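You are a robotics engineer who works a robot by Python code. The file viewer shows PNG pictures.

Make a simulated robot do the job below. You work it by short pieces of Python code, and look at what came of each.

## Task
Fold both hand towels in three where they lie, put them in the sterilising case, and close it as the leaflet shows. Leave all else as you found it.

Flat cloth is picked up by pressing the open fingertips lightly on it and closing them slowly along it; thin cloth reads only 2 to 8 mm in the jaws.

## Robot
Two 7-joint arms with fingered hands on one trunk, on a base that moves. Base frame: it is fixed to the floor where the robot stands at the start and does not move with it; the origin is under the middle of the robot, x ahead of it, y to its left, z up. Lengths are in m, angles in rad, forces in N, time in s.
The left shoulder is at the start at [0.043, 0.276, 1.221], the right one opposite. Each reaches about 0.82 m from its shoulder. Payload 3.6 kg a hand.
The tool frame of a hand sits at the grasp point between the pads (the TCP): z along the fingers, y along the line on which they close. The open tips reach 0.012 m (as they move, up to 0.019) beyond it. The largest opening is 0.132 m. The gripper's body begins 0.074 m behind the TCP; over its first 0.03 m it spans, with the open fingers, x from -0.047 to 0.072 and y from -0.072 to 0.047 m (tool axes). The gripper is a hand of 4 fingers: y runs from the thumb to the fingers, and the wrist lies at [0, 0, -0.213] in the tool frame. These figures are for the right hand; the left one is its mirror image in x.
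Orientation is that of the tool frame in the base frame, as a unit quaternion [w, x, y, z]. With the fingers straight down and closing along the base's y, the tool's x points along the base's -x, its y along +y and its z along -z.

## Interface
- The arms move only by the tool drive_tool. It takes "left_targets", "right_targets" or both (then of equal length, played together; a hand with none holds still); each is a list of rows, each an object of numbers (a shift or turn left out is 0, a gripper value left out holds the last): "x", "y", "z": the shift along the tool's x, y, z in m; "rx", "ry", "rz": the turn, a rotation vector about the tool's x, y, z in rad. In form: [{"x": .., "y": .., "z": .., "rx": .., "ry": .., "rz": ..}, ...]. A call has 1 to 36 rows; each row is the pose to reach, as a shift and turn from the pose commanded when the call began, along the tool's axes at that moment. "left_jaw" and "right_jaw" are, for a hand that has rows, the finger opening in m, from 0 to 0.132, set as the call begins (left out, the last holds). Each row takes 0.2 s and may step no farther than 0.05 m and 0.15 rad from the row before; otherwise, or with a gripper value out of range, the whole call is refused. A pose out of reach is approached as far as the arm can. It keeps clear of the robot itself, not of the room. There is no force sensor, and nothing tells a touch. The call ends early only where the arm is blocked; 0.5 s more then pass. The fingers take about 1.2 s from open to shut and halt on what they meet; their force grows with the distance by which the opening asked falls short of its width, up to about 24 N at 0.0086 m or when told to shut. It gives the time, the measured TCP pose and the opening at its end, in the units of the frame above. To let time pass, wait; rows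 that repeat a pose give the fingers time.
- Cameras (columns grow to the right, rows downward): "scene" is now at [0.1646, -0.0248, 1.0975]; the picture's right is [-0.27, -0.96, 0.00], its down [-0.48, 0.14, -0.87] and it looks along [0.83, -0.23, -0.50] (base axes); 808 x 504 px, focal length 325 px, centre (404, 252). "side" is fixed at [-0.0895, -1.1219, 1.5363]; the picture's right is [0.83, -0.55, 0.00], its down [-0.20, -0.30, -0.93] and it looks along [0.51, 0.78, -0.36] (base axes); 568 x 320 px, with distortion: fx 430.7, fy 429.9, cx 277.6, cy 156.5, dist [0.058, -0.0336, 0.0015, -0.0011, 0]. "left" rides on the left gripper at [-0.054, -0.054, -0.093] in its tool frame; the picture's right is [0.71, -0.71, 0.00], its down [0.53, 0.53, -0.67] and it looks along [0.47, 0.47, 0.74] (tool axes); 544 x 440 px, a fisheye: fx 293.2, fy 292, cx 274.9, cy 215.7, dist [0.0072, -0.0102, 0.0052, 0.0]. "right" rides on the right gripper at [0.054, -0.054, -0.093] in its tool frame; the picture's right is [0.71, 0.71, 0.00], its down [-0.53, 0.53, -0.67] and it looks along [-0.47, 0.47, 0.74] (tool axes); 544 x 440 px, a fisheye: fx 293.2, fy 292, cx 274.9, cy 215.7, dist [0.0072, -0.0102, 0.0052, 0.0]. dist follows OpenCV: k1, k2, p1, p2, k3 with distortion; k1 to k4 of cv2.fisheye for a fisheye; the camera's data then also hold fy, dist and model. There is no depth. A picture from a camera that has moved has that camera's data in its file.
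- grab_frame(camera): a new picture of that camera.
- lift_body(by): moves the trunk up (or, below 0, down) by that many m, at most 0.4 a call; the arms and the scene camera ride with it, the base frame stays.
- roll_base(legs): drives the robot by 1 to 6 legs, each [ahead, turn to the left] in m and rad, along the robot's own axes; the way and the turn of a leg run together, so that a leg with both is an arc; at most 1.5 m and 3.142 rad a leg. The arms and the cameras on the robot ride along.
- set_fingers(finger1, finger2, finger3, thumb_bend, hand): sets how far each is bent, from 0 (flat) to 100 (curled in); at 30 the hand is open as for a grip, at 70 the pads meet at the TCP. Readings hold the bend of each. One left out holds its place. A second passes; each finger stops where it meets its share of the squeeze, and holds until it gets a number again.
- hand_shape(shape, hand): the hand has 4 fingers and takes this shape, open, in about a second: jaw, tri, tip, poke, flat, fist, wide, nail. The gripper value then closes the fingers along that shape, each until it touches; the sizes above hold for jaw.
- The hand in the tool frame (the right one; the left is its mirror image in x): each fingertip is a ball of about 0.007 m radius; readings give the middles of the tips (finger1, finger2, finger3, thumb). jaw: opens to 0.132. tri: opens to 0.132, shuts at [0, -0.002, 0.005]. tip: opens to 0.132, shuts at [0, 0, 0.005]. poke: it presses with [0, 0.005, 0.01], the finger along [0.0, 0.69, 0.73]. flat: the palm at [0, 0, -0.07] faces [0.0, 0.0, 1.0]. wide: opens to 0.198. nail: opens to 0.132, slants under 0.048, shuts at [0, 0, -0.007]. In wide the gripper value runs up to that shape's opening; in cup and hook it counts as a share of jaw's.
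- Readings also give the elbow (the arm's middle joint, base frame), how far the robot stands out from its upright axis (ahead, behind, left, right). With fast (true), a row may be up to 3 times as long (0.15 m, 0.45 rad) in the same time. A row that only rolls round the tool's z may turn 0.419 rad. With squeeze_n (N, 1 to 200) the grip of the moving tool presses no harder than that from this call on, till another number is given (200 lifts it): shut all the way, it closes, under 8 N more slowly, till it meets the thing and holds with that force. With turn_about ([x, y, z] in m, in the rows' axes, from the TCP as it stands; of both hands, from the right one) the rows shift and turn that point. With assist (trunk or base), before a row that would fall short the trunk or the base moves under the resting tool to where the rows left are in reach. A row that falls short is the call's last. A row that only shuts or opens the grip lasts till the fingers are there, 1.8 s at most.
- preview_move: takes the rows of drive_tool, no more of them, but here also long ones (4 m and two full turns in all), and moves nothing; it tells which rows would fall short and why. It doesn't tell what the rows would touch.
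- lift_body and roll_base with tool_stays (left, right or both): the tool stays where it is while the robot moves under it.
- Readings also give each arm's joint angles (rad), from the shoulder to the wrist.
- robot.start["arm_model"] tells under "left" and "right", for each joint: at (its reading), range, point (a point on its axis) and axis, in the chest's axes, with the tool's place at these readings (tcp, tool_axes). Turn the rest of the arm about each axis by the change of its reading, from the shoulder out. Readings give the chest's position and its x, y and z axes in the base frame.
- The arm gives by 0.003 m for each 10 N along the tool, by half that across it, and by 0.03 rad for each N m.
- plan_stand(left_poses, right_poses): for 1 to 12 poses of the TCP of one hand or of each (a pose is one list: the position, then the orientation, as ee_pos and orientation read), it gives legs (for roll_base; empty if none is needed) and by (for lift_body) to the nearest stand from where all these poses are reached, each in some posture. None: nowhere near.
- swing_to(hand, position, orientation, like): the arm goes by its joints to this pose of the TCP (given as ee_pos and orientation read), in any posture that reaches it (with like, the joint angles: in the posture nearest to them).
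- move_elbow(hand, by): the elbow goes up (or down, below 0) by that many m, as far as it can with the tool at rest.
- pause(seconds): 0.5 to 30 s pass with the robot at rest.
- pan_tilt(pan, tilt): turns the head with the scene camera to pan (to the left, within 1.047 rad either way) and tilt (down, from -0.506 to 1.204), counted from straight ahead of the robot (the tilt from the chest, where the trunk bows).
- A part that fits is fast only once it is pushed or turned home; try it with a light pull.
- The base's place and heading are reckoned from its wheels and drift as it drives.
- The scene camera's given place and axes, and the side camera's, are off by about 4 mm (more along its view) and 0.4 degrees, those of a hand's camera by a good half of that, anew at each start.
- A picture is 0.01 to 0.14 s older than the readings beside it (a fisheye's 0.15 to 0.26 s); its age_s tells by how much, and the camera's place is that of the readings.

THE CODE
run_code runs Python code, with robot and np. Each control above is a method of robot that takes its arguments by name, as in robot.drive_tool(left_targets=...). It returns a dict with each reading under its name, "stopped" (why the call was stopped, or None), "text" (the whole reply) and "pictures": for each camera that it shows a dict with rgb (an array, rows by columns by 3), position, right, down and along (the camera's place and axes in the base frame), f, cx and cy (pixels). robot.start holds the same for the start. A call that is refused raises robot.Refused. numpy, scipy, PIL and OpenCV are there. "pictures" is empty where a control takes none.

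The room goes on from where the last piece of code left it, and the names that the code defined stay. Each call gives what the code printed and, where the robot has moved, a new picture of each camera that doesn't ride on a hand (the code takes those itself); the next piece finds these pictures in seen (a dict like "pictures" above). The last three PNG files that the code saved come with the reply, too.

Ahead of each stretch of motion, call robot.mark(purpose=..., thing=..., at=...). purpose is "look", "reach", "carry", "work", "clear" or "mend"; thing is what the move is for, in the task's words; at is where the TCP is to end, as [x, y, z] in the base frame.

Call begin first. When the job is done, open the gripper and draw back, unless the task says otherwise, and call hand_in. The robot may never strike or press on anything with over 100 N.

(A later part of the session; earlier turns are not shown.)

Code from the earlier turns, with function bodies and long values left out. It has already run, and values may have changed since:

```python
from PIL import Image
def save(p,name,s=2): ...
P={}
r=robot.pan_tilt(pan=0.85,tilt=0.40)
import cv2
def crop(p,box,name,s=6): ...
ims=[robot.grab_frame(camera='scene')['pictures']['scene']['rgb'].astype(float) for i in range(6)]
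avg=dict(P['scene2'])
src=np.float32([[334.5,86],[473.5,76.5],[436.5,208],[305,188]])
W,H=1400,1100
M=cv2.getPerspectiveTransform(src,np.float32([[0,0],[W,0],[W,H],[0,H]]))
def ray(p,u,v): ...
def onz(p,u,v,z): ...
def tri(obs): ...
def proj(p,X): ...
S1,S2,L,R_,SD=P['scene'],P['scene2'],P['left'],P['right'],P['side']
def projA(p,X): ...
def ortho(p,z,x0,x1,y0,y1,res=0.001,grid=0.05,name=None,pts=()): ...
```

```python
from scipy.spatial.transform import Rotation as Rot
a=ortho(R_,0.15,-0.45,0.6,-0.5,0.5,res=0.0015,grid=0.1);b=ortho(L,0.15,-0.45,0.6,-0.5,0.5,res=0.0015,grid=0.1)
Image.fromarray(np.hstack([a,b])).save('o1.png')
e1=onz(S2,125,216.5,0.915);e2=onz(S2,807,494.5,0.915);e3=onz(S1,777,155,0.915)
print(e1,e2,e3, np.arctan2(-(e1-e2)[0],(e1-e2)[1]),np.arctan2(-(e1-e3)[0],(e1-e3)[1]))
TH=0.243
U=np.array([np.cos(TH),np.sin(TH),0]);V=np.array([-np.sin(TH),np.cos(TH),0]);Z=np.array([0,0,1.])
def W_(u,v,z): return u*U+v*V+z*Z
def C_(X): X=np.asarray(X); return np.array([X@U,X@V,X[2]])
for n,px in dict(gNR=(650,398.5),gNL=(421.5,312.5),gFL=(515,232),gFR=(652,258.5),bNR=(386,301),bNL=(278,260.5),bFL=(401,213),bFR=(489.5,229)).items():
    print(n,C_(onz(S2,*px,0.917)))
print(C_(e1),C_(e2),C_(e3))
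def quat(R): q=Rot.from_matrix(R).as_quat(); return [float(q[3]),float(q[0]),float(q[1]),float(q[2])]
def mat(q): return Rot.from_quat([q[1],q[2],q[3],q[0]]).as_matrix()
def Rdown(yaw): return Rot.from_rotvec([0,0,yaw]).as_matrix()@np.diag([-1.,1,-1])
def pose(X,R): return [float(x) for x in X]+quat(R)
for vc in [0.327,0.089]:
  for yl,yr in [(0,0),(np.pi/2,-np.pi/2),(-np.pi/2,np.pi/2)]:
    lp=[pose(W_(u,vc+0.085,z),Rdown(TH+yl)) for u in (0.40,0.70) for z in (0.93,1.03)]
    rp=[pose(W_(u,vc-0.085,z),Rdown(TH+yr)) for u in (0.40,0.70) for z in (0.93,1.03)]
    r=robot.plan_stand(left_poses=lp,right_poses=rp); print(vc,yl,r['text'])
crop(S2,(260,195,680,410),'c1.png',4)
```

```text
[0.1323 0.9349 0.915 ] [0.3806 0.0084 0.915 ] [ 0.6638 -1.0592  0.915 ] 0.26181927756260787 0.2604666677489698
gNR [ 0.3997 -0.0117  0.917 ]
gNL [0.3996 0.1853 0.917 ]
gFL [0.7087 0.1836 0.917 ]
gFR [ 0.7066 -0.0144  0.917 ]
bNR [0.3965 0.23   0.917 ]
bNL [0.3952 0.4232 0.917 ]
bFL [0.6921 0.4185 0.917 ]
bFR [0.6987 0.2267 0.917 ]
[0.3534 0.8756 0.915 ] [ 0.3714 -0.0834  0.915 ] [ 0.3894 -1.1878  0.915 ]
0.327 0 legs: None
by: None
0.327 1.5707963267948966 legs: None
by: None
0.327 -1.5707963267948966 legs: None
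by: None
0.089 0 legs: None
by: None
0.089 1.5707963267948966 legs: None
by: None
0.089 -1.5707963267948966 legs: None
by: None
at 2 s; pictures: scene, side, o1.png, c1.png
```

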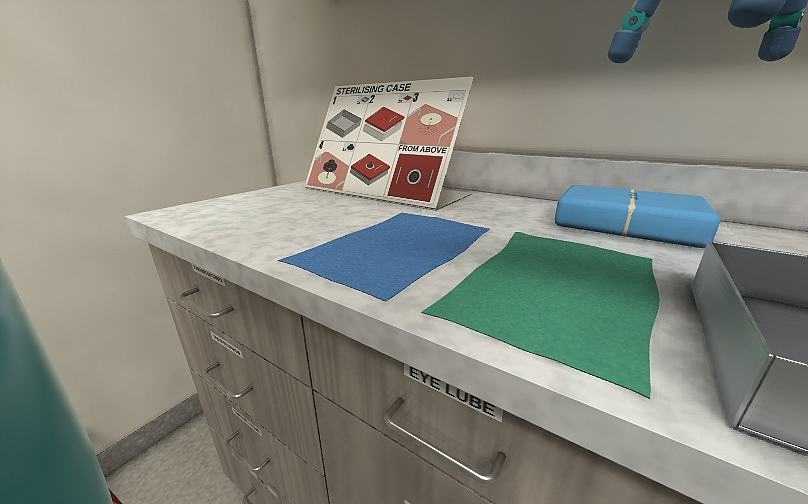

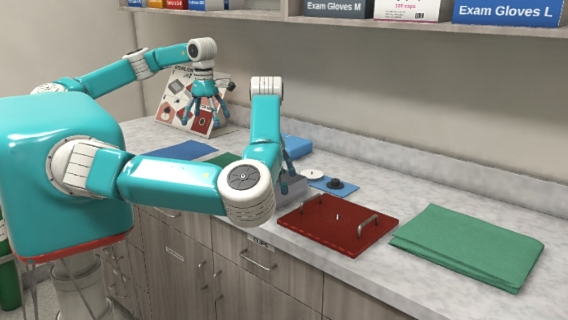

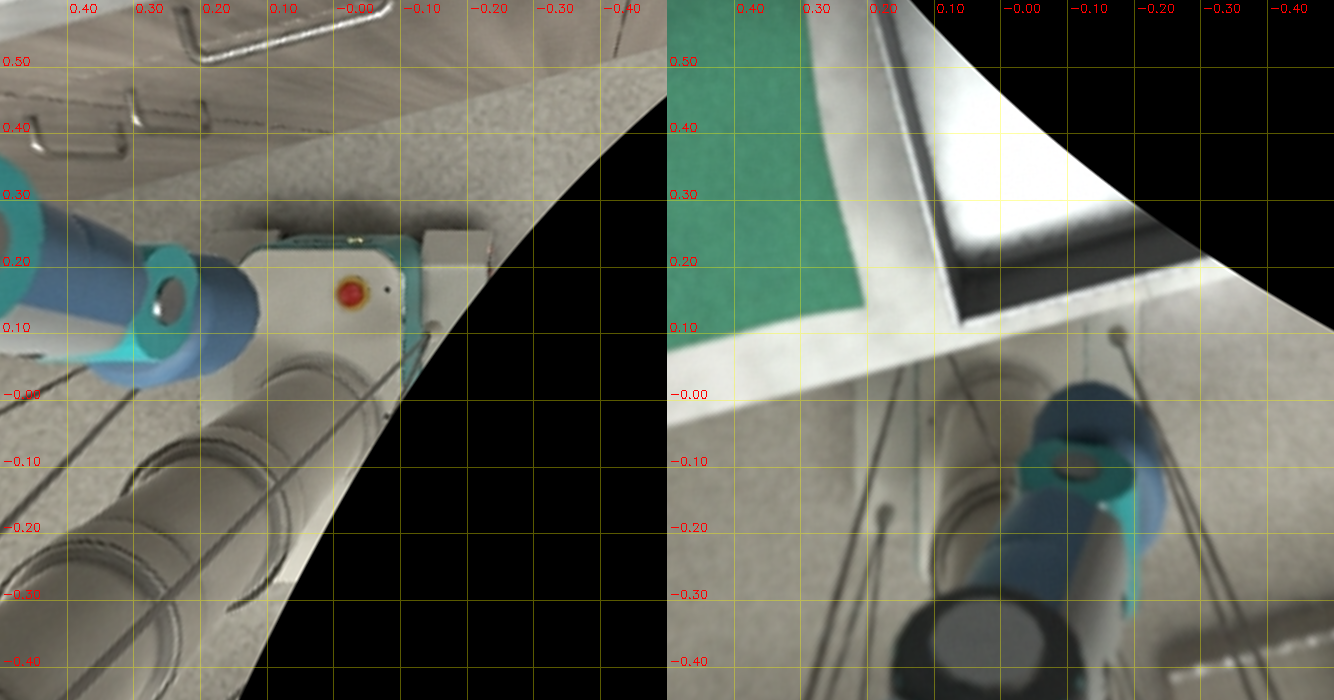

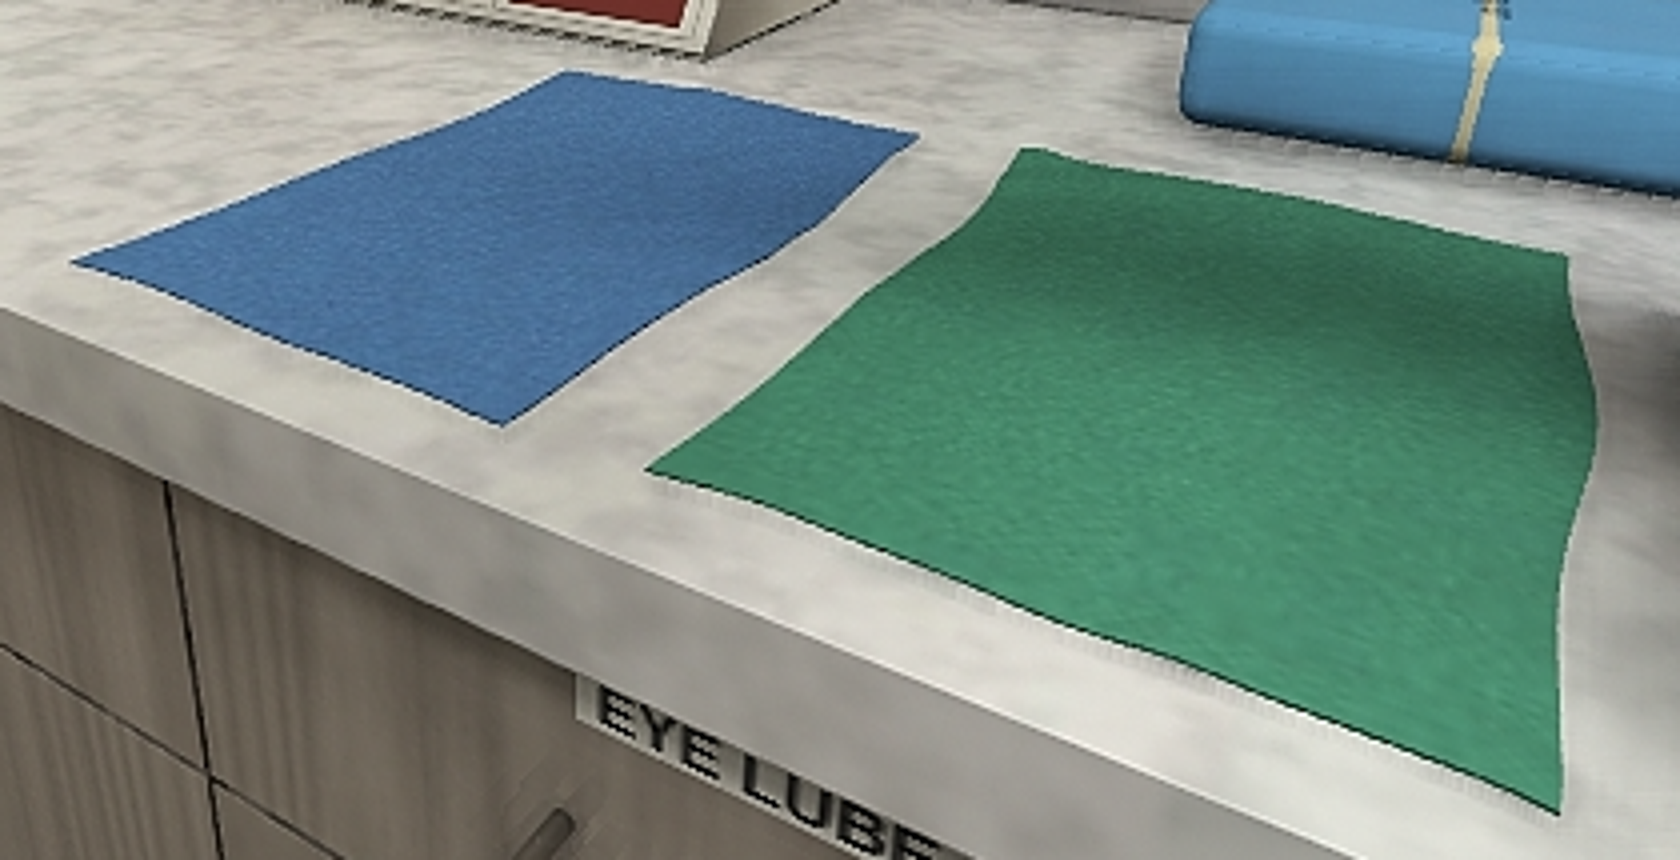

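```python
from scipy.optimize import least_squares
AM=robot.start['arm_model']
def fk(h,q,full=False):
    m=AM[h];R=np.eye(3);t=np.zeros(3);pts=[]
    for i in range(7):
        p=np.array(m['point'][i]);a=np.array(m['axis'][i]);a=a/np.linalg.norm(a)
        pts.append(R@p+t)
        Ri=Rot.from_rotvec(a*(q[i]-m['at'][i])).as_matrix()
        t=R@(p-Ri@p)+t;R=R@Ri
    X=R@np.array(m['tcp'])+t; Rt=R@np.array(m['tool_axes']).T
    return (X,Rt,pts) if full else (X,Rt)
st=robot.start
for h in ['left','right']:
    X,Rt,pts=fk(h,st[h+'_joint angles'],True)
    A=np.array(st['chest axes'])
    print(h,A@X+st['chest position'],A.T@X+st['chest position'],st[h+'_ee_pos'])
    print(Rt)
def ik(h,X,R,q0,w=0.002):
    lo,hi=np.array(AM[h]['range']).T
    q0=np.clip(q0,lo+1e-3,hi-1e-3)
    def f(q):
        x,r=fk(h,q);return np.r_[x-X,0.2*Rot.from_matrix(r@R.T).as_rotvec(),w*(q-q0)]
    s=least_squares(f,q0,bounds=(lo,hi),max_nfev=60)
    return s.x,np.linalg.norm(s.fun[:6])
# forward reach for a straight-down hand vs lateral offset
for y in [0.3,0.2,0.085,0,-0.05,-0.1]:
    out=[]
    for x in np.arange(0.3,0.72,0.04):
        q,e=ik('left',np.array([x,y,0.93-1.198]),Rdown(0),np.array(st['left_joint angles']))
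        out.append('%.2f:%s'%(x,'ok' if e<0.002 else '%.3f'%e))
    print(y,out)
print(C_(onz(R_,232,27,0.1)),C_(onz(R_,232,27,0.0)))
for u in (0.55,0.6,0.65,0.7):
  for d in (0.085,0.12):
    r=robot.plan_stand(left_poses=[pose([u,d,0.93],Rdown(0))],right_poses=[pose([u,-d,0.93],Rdown(0))]);print(u,d,r['text'].replace('\n',' '))
```

```text
left [0.4466 0.1063 1.1704] [0.4455 0.1063 1.1565] [0.4468, 0.1058, 1.1533]
[[-0.9999  0.0004  0.0152]
 [ 0.0004  1.     -0.0006]
 [-0.0152 -0.0006 -0.9999]]
right [ 0.4086 -0.3194  1.1272] [ 0.4062 -0.3194  1.1145] [0.4073, -0.321, 1.1121]
[[-0.9999 -0.0021  0.0162]
 [-0.0021  1.      0.0002]
 [-0.0162  0.0002 -0.9999]]
0.3 ['0.30:ok', '0.34:ok', '0.38:ok', '0.42:ok', '0.46:ok', '0.50:ok', '0.54:ok', '0.58:ok', '0.62:ok', '0.66:0.016', '0.70:0.043']
0.2 ['0.30:ok', '0.34:ok', '0.38:ok', '0.42:ok', '0.46:ok', '0.50:ok', '0.54:ok', '0.58:ok', '0.62:ok', '0.66:0.019', '0.70:0.046']
0.085 ['0.30:ok', '0.34:ok', '0.38:ok', '0.42:ok', '0.46:ok', '0.50:ok', '0.54:ok', '0.58:ok', '0.62:0.009', '0.66:0.036', '0.70:0.062']
0 ['0.30:ok', '0.34:ok', '0.38:ok', '0.42:ok', '0.46:ok', '0.50:ok', '0.54:ok', '0.58:0.007', '0.62:0.031', '0.66:0.056', '0.70:0.082']
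-0.05 ['0.30:ok', '0.34:ok', '0.38:ok', '0.42:ok', '0.46:ok', '0.50:ok', '0.54:ok', '0.58:0.023', '0.62:0.047', '0.66:0.072', '0.70:0.097']
-0.1 ['0.30:ok', '0.34:ok', '0.38:ok', '0.42:ok', '0.46:ok', '0.50:ok', '0.54:0.020', '0.58:0.042', '0.62:0.065', '0.66:0.089', '0.70:0.114']
[ 0.4097 -0.5345  0.1   ] [ 0.424  -0.5421  0.    ]
0.55 0.085 legs: [[0.075, 0.0]] by: 0.0
0.55 0.12 legs: [[0.075, 0.0]] by: 0.0
0.6 0.085 legs: [[0.0, -0.785], [0.2121, 0.0], [0.0, 1.047]] by: -0.1
0.6 0.12 legs: [[0.0, -0.785], [0.2121, 0.0], [0.0, 1.047]] by: 0.0
0.65 0.085 legs: [[0.0, -0.785], [0.2121, 0.0], [0.0, 1.047]] by: -0.1
0.65 0.12 legs: [[0.0, -0.785], [0.2121, 0.0], [0.0, 1.047]] by: -0.1
0.7 0.085 legs: None by: None
0.7 0.12 legs: [[0.0, -0.785], [0.2121, 0.0], [0.0, 1.047]] by: -0.1
at 2 s; pictures: scene, side
```

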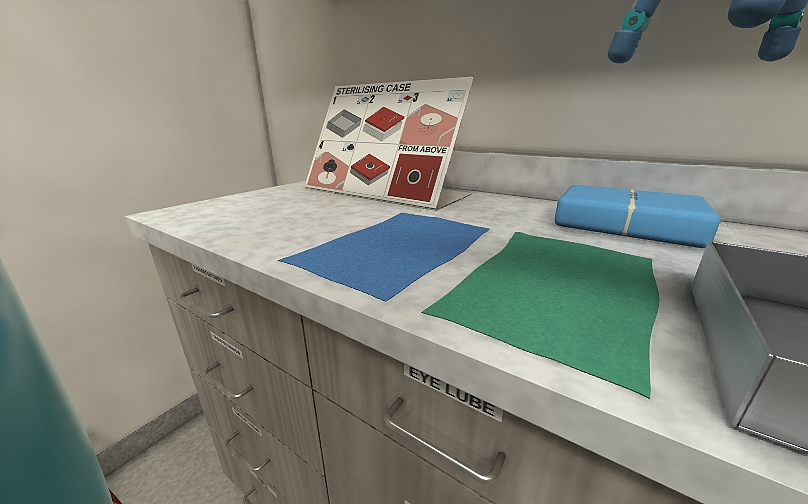

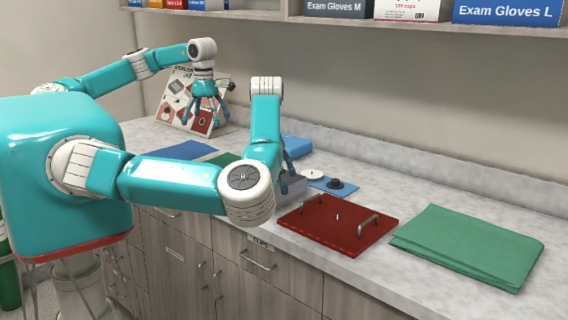

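```python
TH=0.255
U=np.array([np.cos(TH),np.sin(TH),0]);V=np.array([-np.sin(TH),np.cos(TH),0])
print('wall base',C_(onz(S2,150,455,0)),C_(onz(S2,200,420,0)))
print('cyl',C_(onz(L,252,241,0)),C_(onz(L,272,249,0)),C_(onz(L,231,243,0)))
print('wall base L',C_(onz(L,330,282,0)))
print('behind', C_(onz(L,466,125,0.1)),C_(onz(L,466,125,0.3)),C_(onz(L,535,22,0.3)),C_(onz(L,525,95,0.1)))
print('leaflet',C_(onz(S2,436.5,208.5,0.915)),C_(onz(S2,305,189,0.915)))
print('door gap top',tri([(S1,589,247),(R_,168,73),(SD,323,273)])[0],C_(tri([(S1,589,247),(SD,323,273)])[0]))
print('handle',C_(tri([(S1,437,345),(R_,341,152),(SD,244,252)])[0]))
a=ortho(L,0.0,-1.2,0.6,-0.8,1.3,res=0.002,grid=0.2,name='o1.png')
lp=[pose(W_(0.69,0.41,0.93),Rdown(TH))];rp=[pose(W_(0.69,0.245,0.93),Rdown(TH))]
print(robot.plan_stand(left_poses=lp,right_poses=rp)['text'])
```

```text
wall base [0.2922 1.2135 0.    ] [0.4633 1.2155 0.    ]
cyl [-0.0559  1.1449  0.    ] [-0.2009  1.1466  0.    ] [0.0499 1.2299 0.    ]
wall base L [-0.7631  1.2558  0.    ]
behind [-0.5164 -0.155   0.1   ] [-0.3395 -0.1409  0.3   ] [-0.2796 -0.6882  0.3   ] [-0.6896 -0.521   0.1   ]
leaflet [0.7764 0.3687 0.915 ] [0.7503 0.7749 0.915 ]
door gap top [ 0.5078 -0.4151  0.8571] [ 0.39   -0.5323  0.8573]
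handle [ 0.3868 -0.2472  0.7984]
legs: None
by: None
at 2 s; pictures: scene, side, o1.png
```

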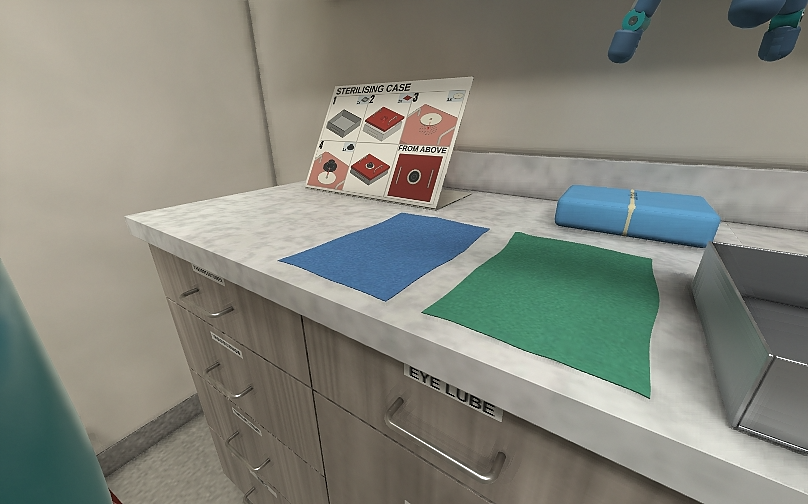

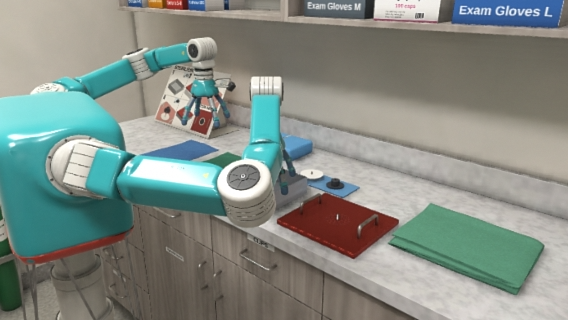

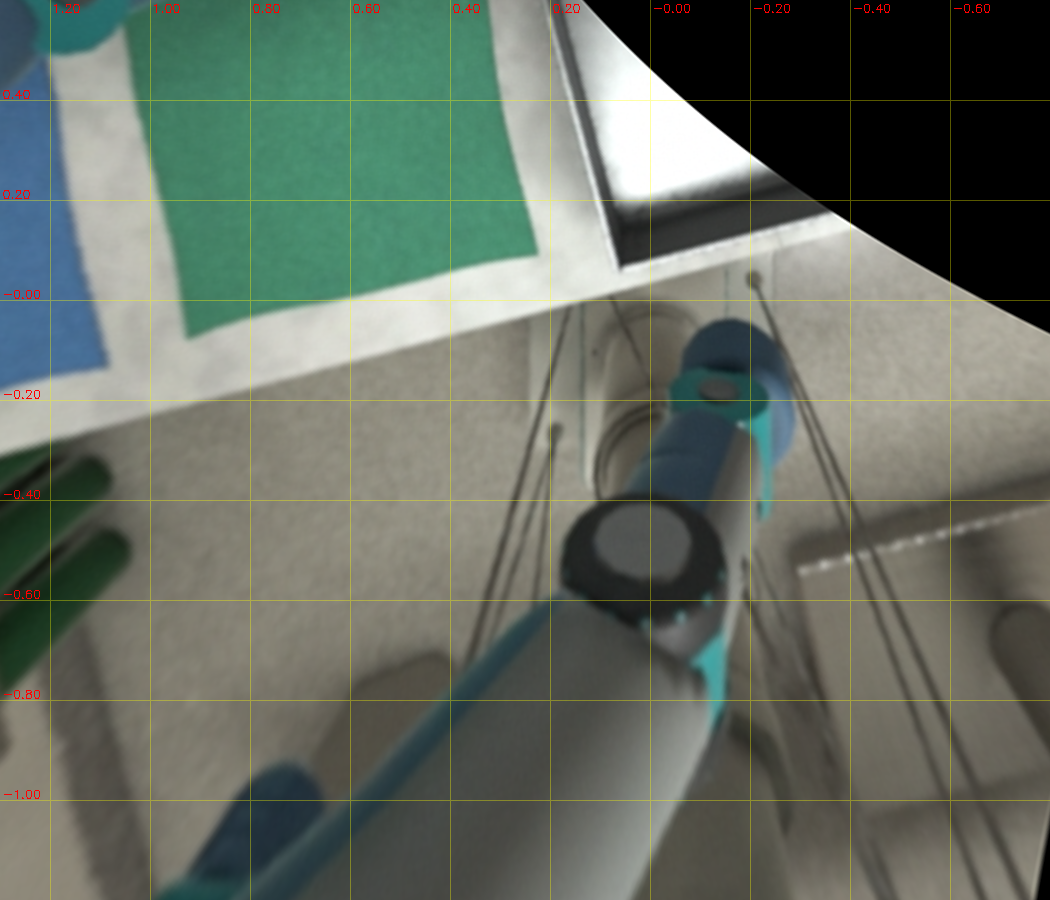

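```python
LAST={}
def rd(r,keys=('time','left_ee_pos','right_ee_pos','left_grip_width','right_grip_width','robot x, y, heading','stopped')):
    LAST.update({k:v for k,v in r.items() if k not in('pictures','text')})
    print({k:r.get(k) for k in keys})
    return r
def grab(c):
    r=robot.grab_frame(camera=c); LAST.update({k:v for k,v in r.items() if k not in('pictures','text')}); return r['pictures'][c]
robot.mark(purpose="reach",thing="blue hand towel",at=[float(x) for x in W_(0.52,0.43,1.153)])
r=rd(robot.roll_base(legs=[[0,TH+np.pi/2-0.002],[0.252,0],[0.11,-np.pi/2]]))
print(r['text'])
r=rd(robot.pan_tilt(pan=0,tilt=0.68))
S3=grab('scene');L3=grab('left');R3=grab('right');SD3=grab('side')
def orthoC(p,z,u0,u1,v0,v1,res=0.001,grid=0.05,name=None,pts=()):
    q=dict(p)
    for k in ('position','right','down','along'): q[k]=C_(p[k])
    return ortho(q,z,u0,u1,v0,v1,res,grid,name,pts)
orthoC(S3,0.916,0.3,0.9,-0.15,0.75,res=0.0008,name='o1.png')
a=orthoC(L3,0.916,0.3,0.9,-0.15,0.75);b=orthoC(R3,0.916,0.3,0.9,-0.15,0.75)
Image.fromarray(np.vstack([a,b])).save('o2.png')
print(C_(list(LAST['robot x, y, heading'][:2])+[0]),LAST['robot x, y, heading'][2]-TH)
```

```text
{'time': 12.0, 'left_ee_pos': [0.3904, 0.5474, 1.1548], 'right_ee_pos': [0.4571, 0.1244, 1.113], 'left_grip_width': 0.132, 'right_grip_width': 0.132, 'robot x, y, heading': [-0.0171, 0.3377, 0.245], 'stopped': None}
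time: 12.0
left_ee_pos: [0.3904, 0.5474, 1.1548]
left_orientation: [-0.001, -0.124, 0.992, 0.0]
left_grip_width: 0.132
left_shape: jaw
left_bend: [30.0, 30.0, 30.0, 30.0]
left_fingertips: [[-0.0728, -0.0006, 0.0051], [0.0005, 0.0722, 0.0053], [0.0726, 0.0002, 0.0045], [0.0001, -0.0722, 0.0051]]
left_joint angles: [1.707, 0.737, -1.107, 1.595, -1.326, 1.796, -0.305]
left_elbow: [0.2204, 0.768, 1.2996]
right_ee_pos: [0.4571, 0.1244, 1.113]
right_orientation: [-0.002, -0.124, 0.992, -0.001]
right_grip_width: 0.132
right_shape: jaw
right_bend: [30.0, 30.0, 30.0, 30.0]
right_fingertips: [[0.0718, 0.0003, 0.005], [0.0001, 0.0721, 0.0044], [-0.0717, -0.0007, 0.0048], [0.0003, -0.073, 0.0042]]
right_joint angles: [1.094, 1.178, -0.559, 1.948, -1.456, 2.009, 2.562]
right_elbow: [0.3439, -0.1107, 1.2021]
trunk travel left (down, up): [-0.475, 0.201]
robot x, y, heading: [-0.0171, 0.3377, 0.245]
stands out: [0.527, 0.25, 0.429, 0.597]
chest position: [-0.0118, 0.3373, 1.198]
chest axes: [[0.9698, 0.2434, -0.0156], [-0.2434, 0.9699, 0.0002], [0.0151, 0.0036, 0.9999]]
head pan, tilt: [0.85, 0.401]
{'time': 13.6, 'left_ee_pos': [0.3904, 0.5477, 1.1537], 'right_ee_pos': [0.4564, 0.125, 1.1111], 'left_grip_width': 0.132, 'right_grip_width': 0.132, 'robot x, y, heading': [-0.0171, 0.3377, 0.245], 'stopped': None}
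[0.0686 0.3311 0.    ] -0.010000000000000009
at 14 s; pictures: scene, side, o1.png, o2.png
```

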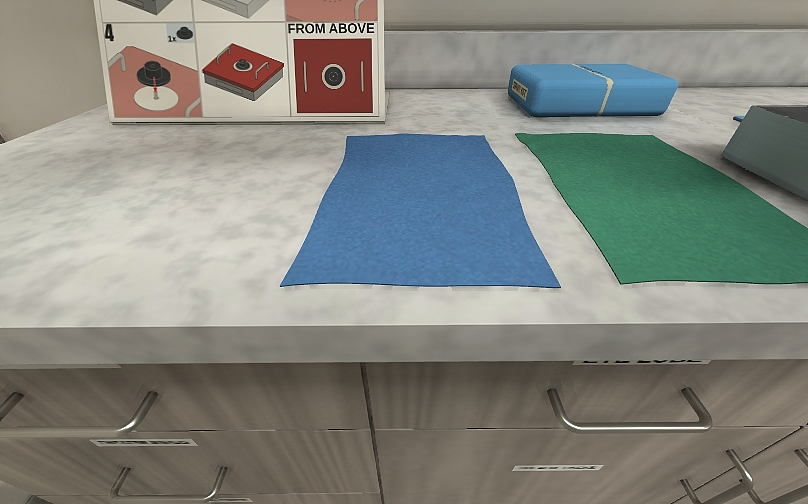

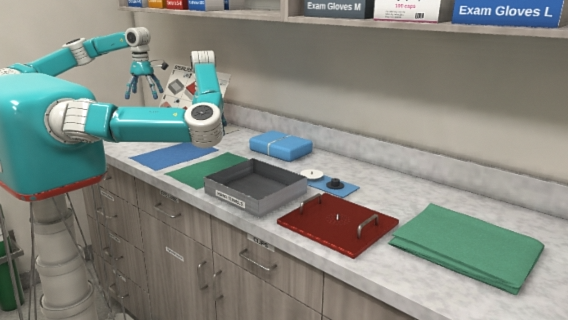

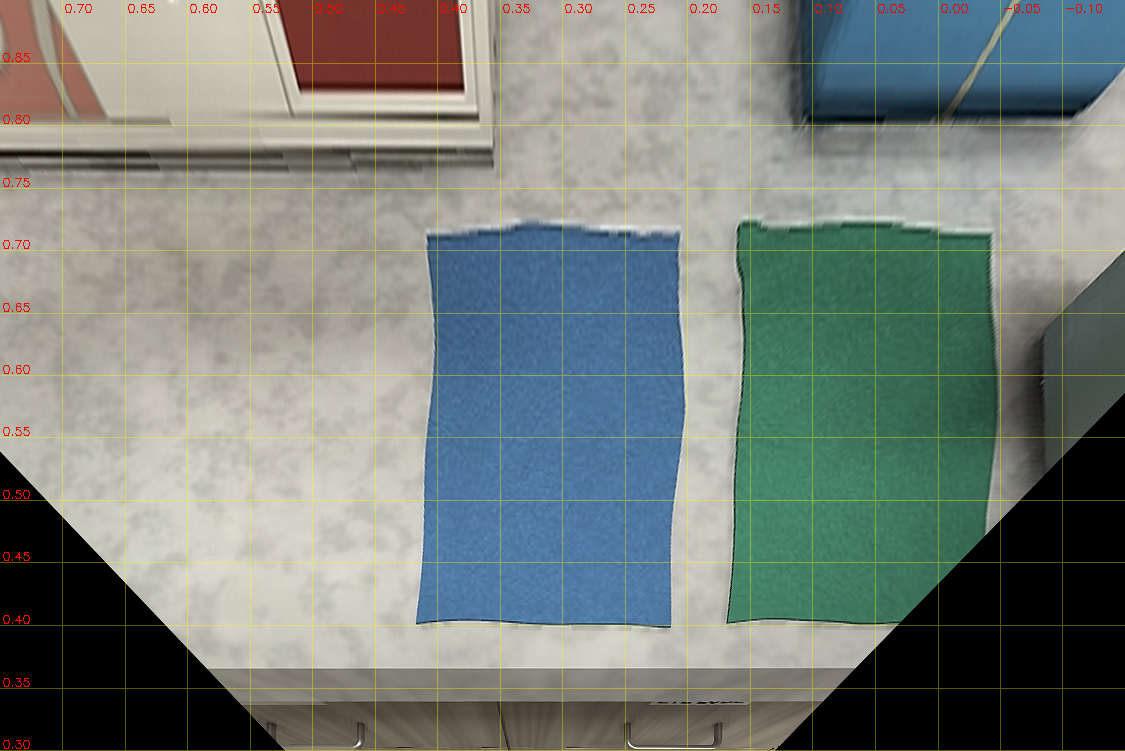

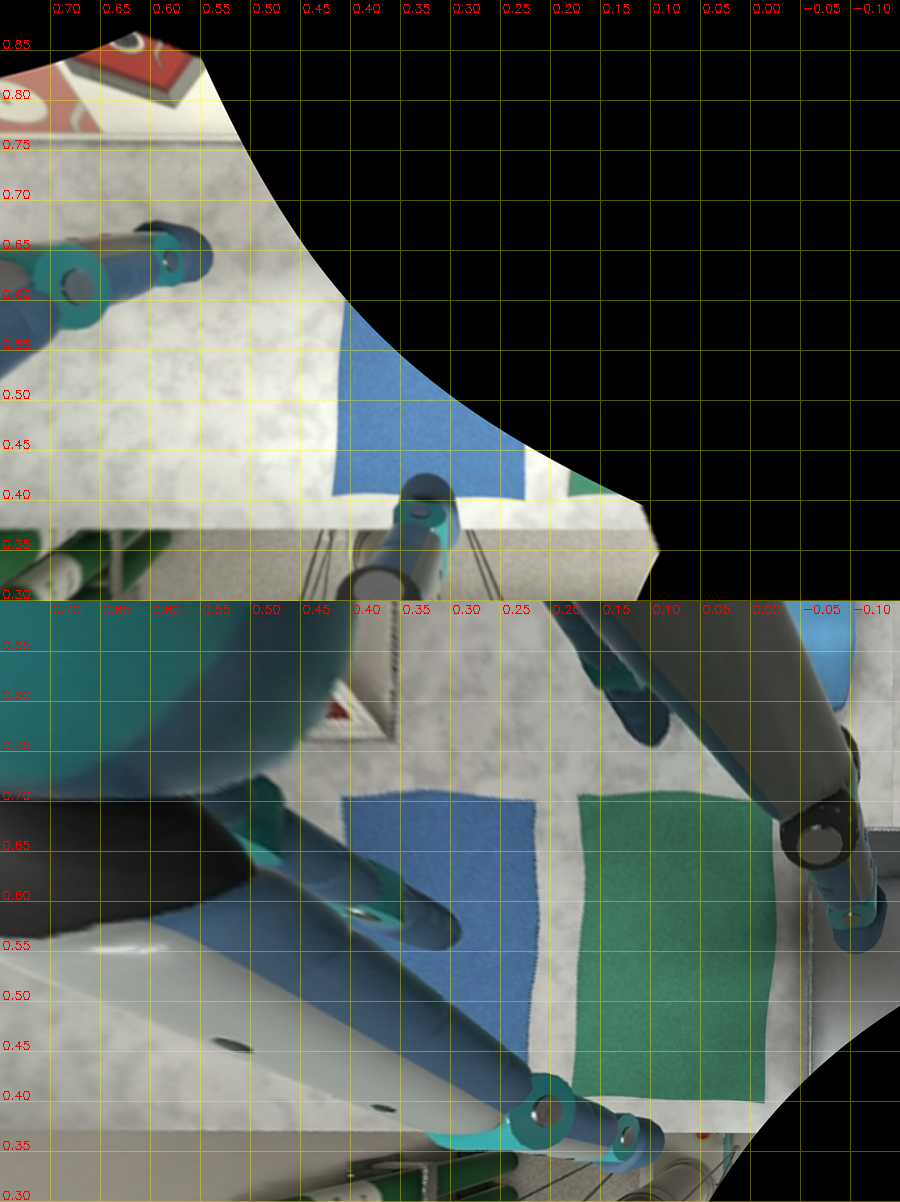

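```python
def avgp(c,n=6):
    ps=[grab(c) for i in range(n)]; p=dict(ps[0]); p['rgb']=np.mean([q['rgb'].astype(float) for q in ps],0).round().astype(np.uint8); return p
S3=avgp('scene');L3=avgp('left');R3=avgp('right');SD3=avgp('side')
def mask(rgb,col):
    a=rgb.astype(float)
    return (a[...,2]-a[...,0]) if col=='blue' else (a[...,1]-a[...,0])
def outline(p,col,z,box,res=0.0005,thr=None):
    im=orthoC(p,z,*box,res=res,grid=0); m=mask(im,col)
    if thr is None: thr=np.percentile(m,70)*0.5
    cs,_=cv2.findContours((m>thr).astype(np.uint8),cv2.RETR_EXTERNAL,cv2.CHAIN_APPROX_NONE)
    c=max(cs,key=cv2.contourArea)[:,0,:].astype(float)
    return np.c_[box[1]-c[:,1]*res,box[3]-c[:,0]*res]
import matplotlib; matplotlib.use('Agg'); import matplotlib.pyplot as plt
fig,ax=plt.subplots(1,2,figsize=(16,10))
for a,z in zip(ax,(0.916,0.922)):
    for p,n in ((S3,'S'),(L3,'L'),(R3,'R')):
        o=outline(p,'blue',z,(0.38,0.74,0.19,0.44),thr=35);a.plot(-o[:,1],o[:,0],lw=0.7,label=n)
    a.set_aspect('equal');a.legend();a.grid();a.set_title(str(z))
plt.tight_layout();plt.savefig('o1.png',dpi=90);plt.close()
crop(S3,(260,110,580,310),'c1.png',5)
crop(SD3,(190,125,410,265),'c2.png',7)
```

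```text
Traceback (most recent call last):
  File "code9", line 14, in <module>
    import matplotlib; matplotlib.use('Agg'); import matplotlib.pyplot as plt
    ^^^^^^^^^^^^^^^^^
ModuleNotFoundError: No module named 'matplotlib'
at 14 s; pictures: none, as the robot has not moved
```

```python
def plot(curves,box,res=0.0004,grid=0.02):
    H=int((box[1]-box[0])/res);W=int((box[3]-box[2])/res);im=np.full((H,W,3),255,np.uint8)
    for g in np.arange(np.ceil(box[0]/grid)*grid,box[1],grid):
        r=int((box[1]-g)/res);cv2.line(im,(0,r),(W,r),(220,220,220));cv2.putText(im,'%.2f'%g,(0,r),0,0.35,(0,0,0))
    for g in np.arange(np.ceil(box[2]/grid)*grid,box[3],grid):
        c=int((box[3]-g)/res);cv2.line(im,(c,0),(c,H),(220,220,220));cv2.putText(im,'%.2f'%g,(c,10),0,0.35,(0,0,0))
    for o,col in curves:
        cv2.polylines(im,[np.c_[(box[3]-o[:,1])/res,(box[1]-o[:,0])/res].astype(np.int32)],True,col,1,cv2.LINE_AA)
    return im
box=(0.38,0.74,0.19,0.44)
ims=[plot([(outline(p,'blue',z,box,thr=35),c) for p,c in ((S3,(255,0,0)),(L3,(0,160,0)),(R3,(0,0,255)))],box) for z in (0.912,0.918,0.924)]
Image.fromarray(np.hstack(ims)).save('o1.png')
crop(S3,(260,110,580,310),'c1.png',5)
crop(SD3,(190,125,410,265),'c2.png',7)
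```

```text
at 14 s; pictures: o1.png, c1.png, c2.png
```

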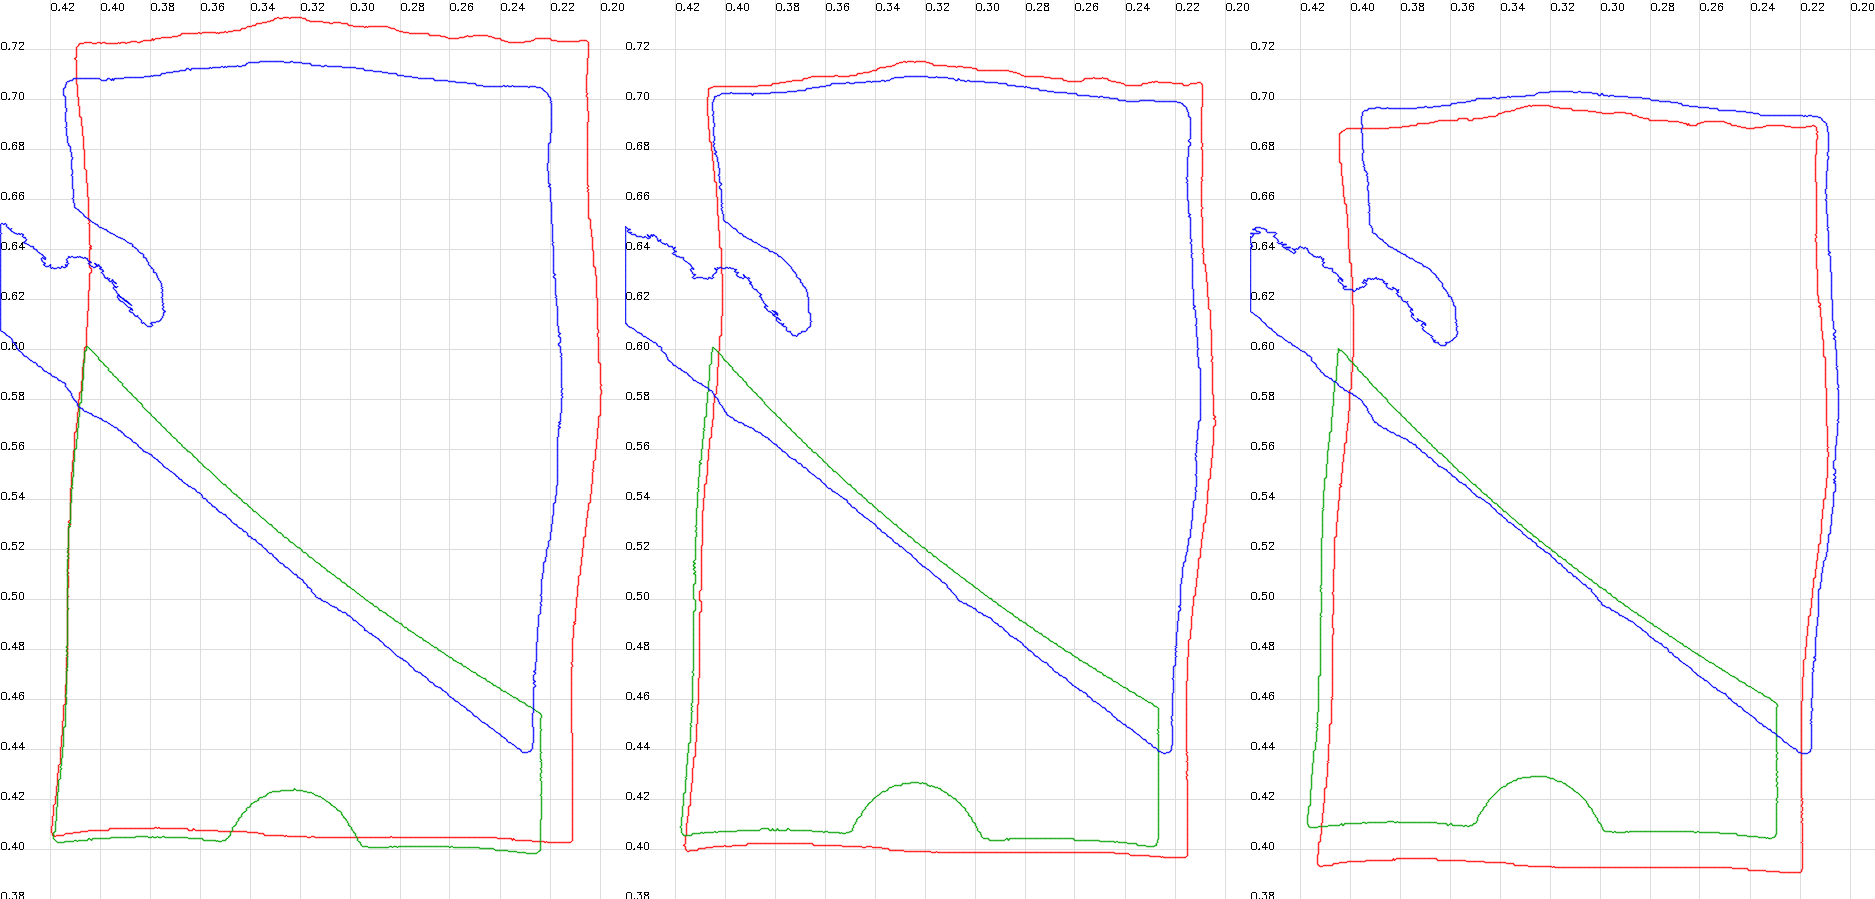

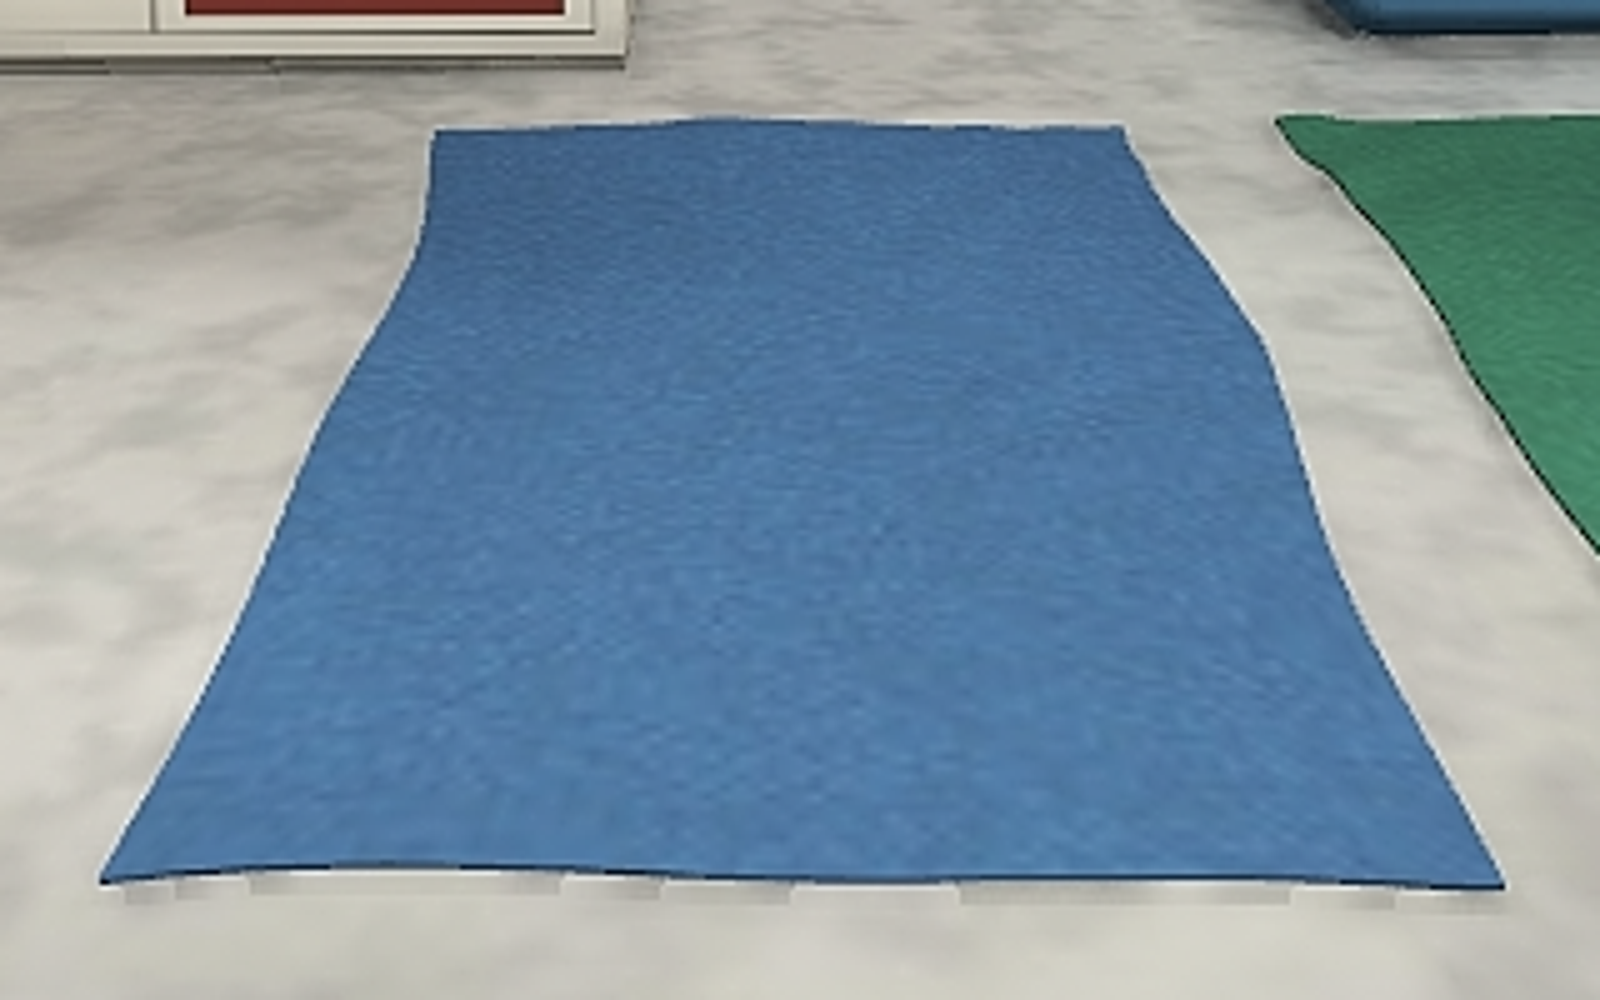

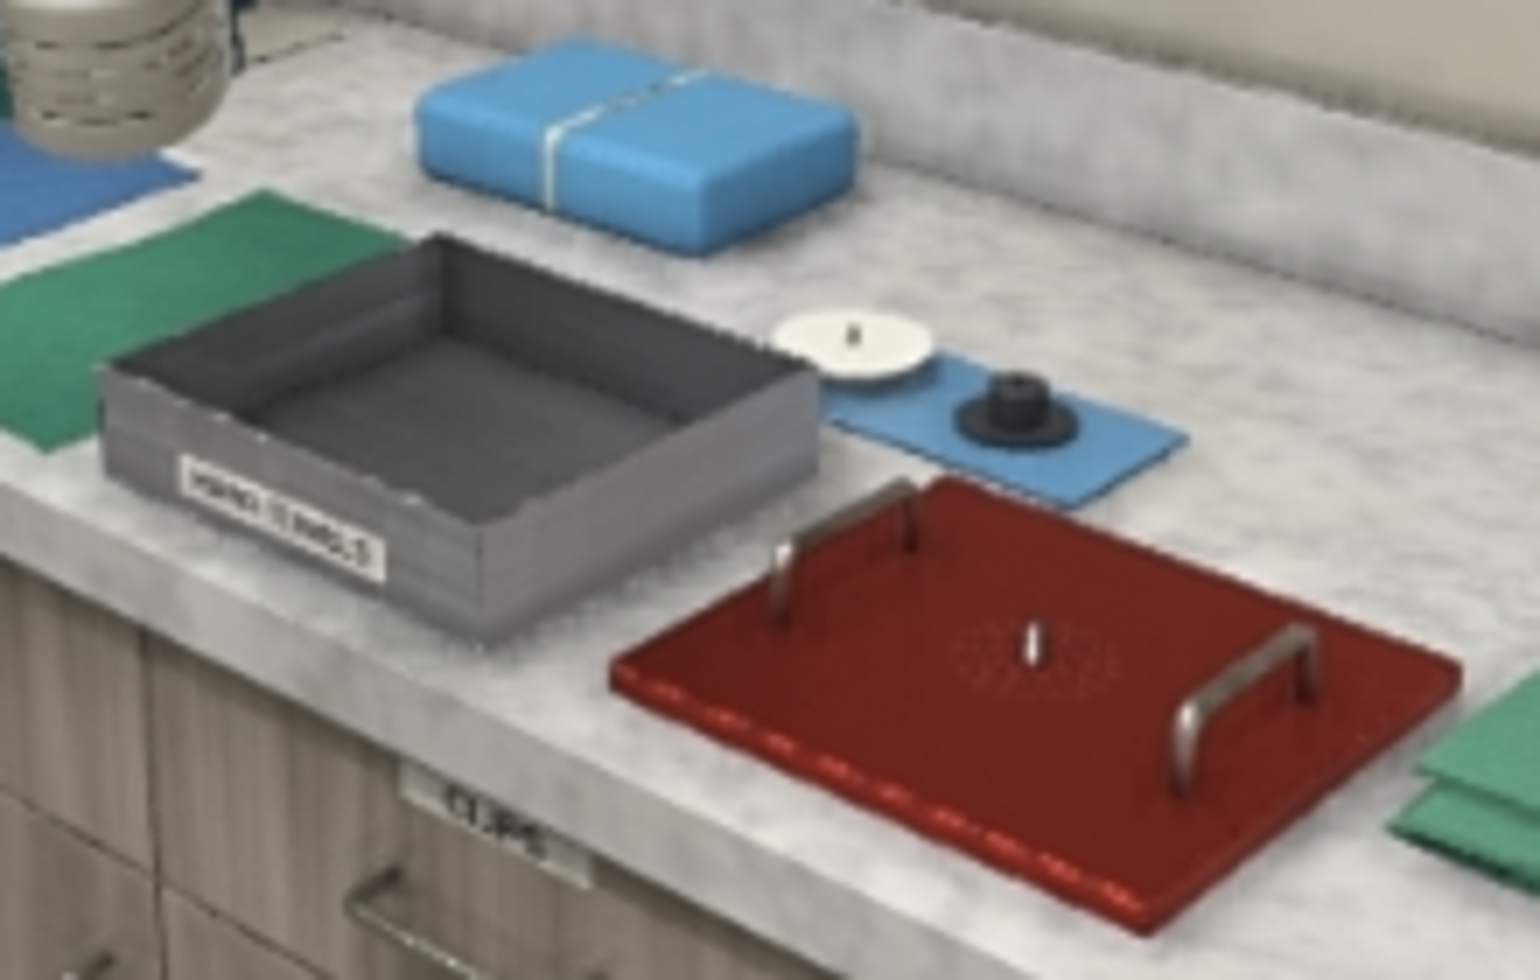

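```python
from scipy.spatial.transform import Slerp
CMD={}
def sync(hs=('left','right')):
    for h in hs: CMD[h]=(np.array(LAST[h+'_ee_pos'],float),mat(LAST[h+'_orientation']))
def row(h,X,R):
    X0,R0=CMD[h];d=R0.T@(np.asarray(X)-X0);w=Rot.from_matrix(R0.T@R).as_rotvec()
    return dict(x=float(d[0]),y=float(d[1]),z=float(d[2]),rx=float(w[0]),ry=float(w[1]),rz=float(w[2]))
def RC(yaw,tu=0,tv=0):
    # hand down, yaw about vertical relative to the counter; tu: tips lean to +u, tv: tips lean to +v
    return Rot.from_rotvec(-V*tu).as_matrix()@Rot.from_rotvec(U*tv).as_matrix()@Rdown(TH+yaw)
def interp(P0,P1,n,ease=False):
    s=Slerp([0,1],Rot.from_matrix([P0[1],P1[1]]));out=[]
    for i in range(1,n+1):
        t=i/n
        if ease: t=0.5*t+0.5*(3*t*t-2*t**3)
        out.append((P0[0]+(P1[0]-P0[0])*t,s(min(t,1)).as_matrix()))
    return out
def dense(way,step=0.04,rstep=0.13):
    # way: {hand:[(X,R),...]} same count for both hands
    out={h:[] for h in way};cur={h:CMD[h] for h in way}
    for k in range(len(next(iter(way.values())))):
        n=1
        for h in way:
            X,R=way[h][k];n=max(n,int(np.ceil(np.linalg.norm(X-cur[h][0])/step-1e-6)),int(np.ceil(np.linalg.norm(Rot.from_matrix(cur[h][1].T@R).as_rotvec())/rstep-1e-6)))
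        for h in way:
            out[h]+=interp(cur[h],way[h][k],n);cur[h]=way[h][k]
    return out
def preview(way,**kw):
    r=robot.preview_move(**{h+'_targets':[row(h,*p) for p in way[h]] for h in way},**kw);print(r['text']);return r
def show():
    s='t=%.1f'%LAST['time']
    for h in ('left','right'):
        X=np.array(LAST[h+'_ee_pos']);s+=' | %s %s err %s w=%.4f'%(h,C_(X),C_(X-CMD[h][0]),LAST[h+'_grip_width'])
    print(s,'| stopped:',LAST.get('stopped'))
def upd(r):
    LAST.update({k:v for k,v in r.items() if k not in('pictures','text')});return r
def go(way,jaw=None,step=0.04,rstep=0.13,quiet=False,**kw):
    d=dense(way,step,rstep)
    a={h+'_targets':[row(h,*p) for p in d[h]] for h in d}
    if jaw is not None:
        for h in d:
            j=jaw[h] if isinstance(jaw,dict) else jaw
            if j is not None: a[h+'_jaw']=float(j)
    r=upd(robot.drive_tool(**a,**kw))
    for h in d: CMD[h]=d[h][-1]
    if r.get('stopped'): print('STOPPED',r['text'])
    if not quiet: show()
    return r
def mark(purpose,thing,X): robot.mark(purpose=purpose,thing=thing,at=[float(x) for x in X])
sync()
YW=np.pi/2+0.22
for u in (0.378,0.42,0.634,0.66):
    print('u',u)
    preview({'left':[(W_(0.45,0.42,1.03),RC(YW)),(W_(u,0.402,0.93),RC(YW))],'right':[(W_(0.45,0.2,1.03),RC(YW)),(W_(u,0.232,0.93),RC(YW))]})
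```

```text
u 0.378
every row is in reach
left fingertips at the last pose, as now bent (base frame): [[0.231, 0.549, 0.927], [0.199, 0.451, 0.927], [0.298, 0.42, 0.927], [0.329, 0.518, 0.927]]
right fingertips at the last pose, as now bent (base frame): [[0.34, 0.256, 0.928], [0.243, 0.287, 0.928], [0.274, 0.384, 0.928], [0.372, 0.353, 0.929]]
u 0.42
every row is in reach
left fingertips at the last pose, as now bent (base frame): [[0.272, 0.56, 0.927], [0.24, 0.462, 0.927], [0.338, 0.43, 0.928], [0.37, 0.528, 0.928]]
right fingertips at the last pose, as now bent (base frame): [[0.381, 0.267, 0.928], [0.284, 0.298, 0.928], [0.315, 0.395, 0.929], [0.413, 0.364, 0.929]]
u 0.634
every row is in reach
left fingertips at the last pose, as now bent (base frame): [[0.479, 0.614, 0.928], [0.447, 0.515, 0.928], [0.546, 0.484, 0.928], [0.577, 0.582, 0.928]]
right fingertips at the last pose, as now bent (base frame): [[0.588, 0.321, 0.929], [0.491, 0.352, 0.929], [0.522, 0.449, 0.929], [0.62, 0.418, 0.929]]
u 0.66
every row is in reach
left fingertips at the last pose, as now bent (base frame): [[0.504, 0.62, 0.928], [0.472, 0.522, 0.928], [0.571, 0.49, 0.928], [0.602, 0.588, 0.928]]
right fingertips at the last pose, as now bent (base frame): [[0.613, 0.327, 0.929], [0.516, 0.358, 0.929], [0.547, 0.455, 0.929], [0.645, 0.424, 0.929]]
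at 14 s; pictures: scene, side
```

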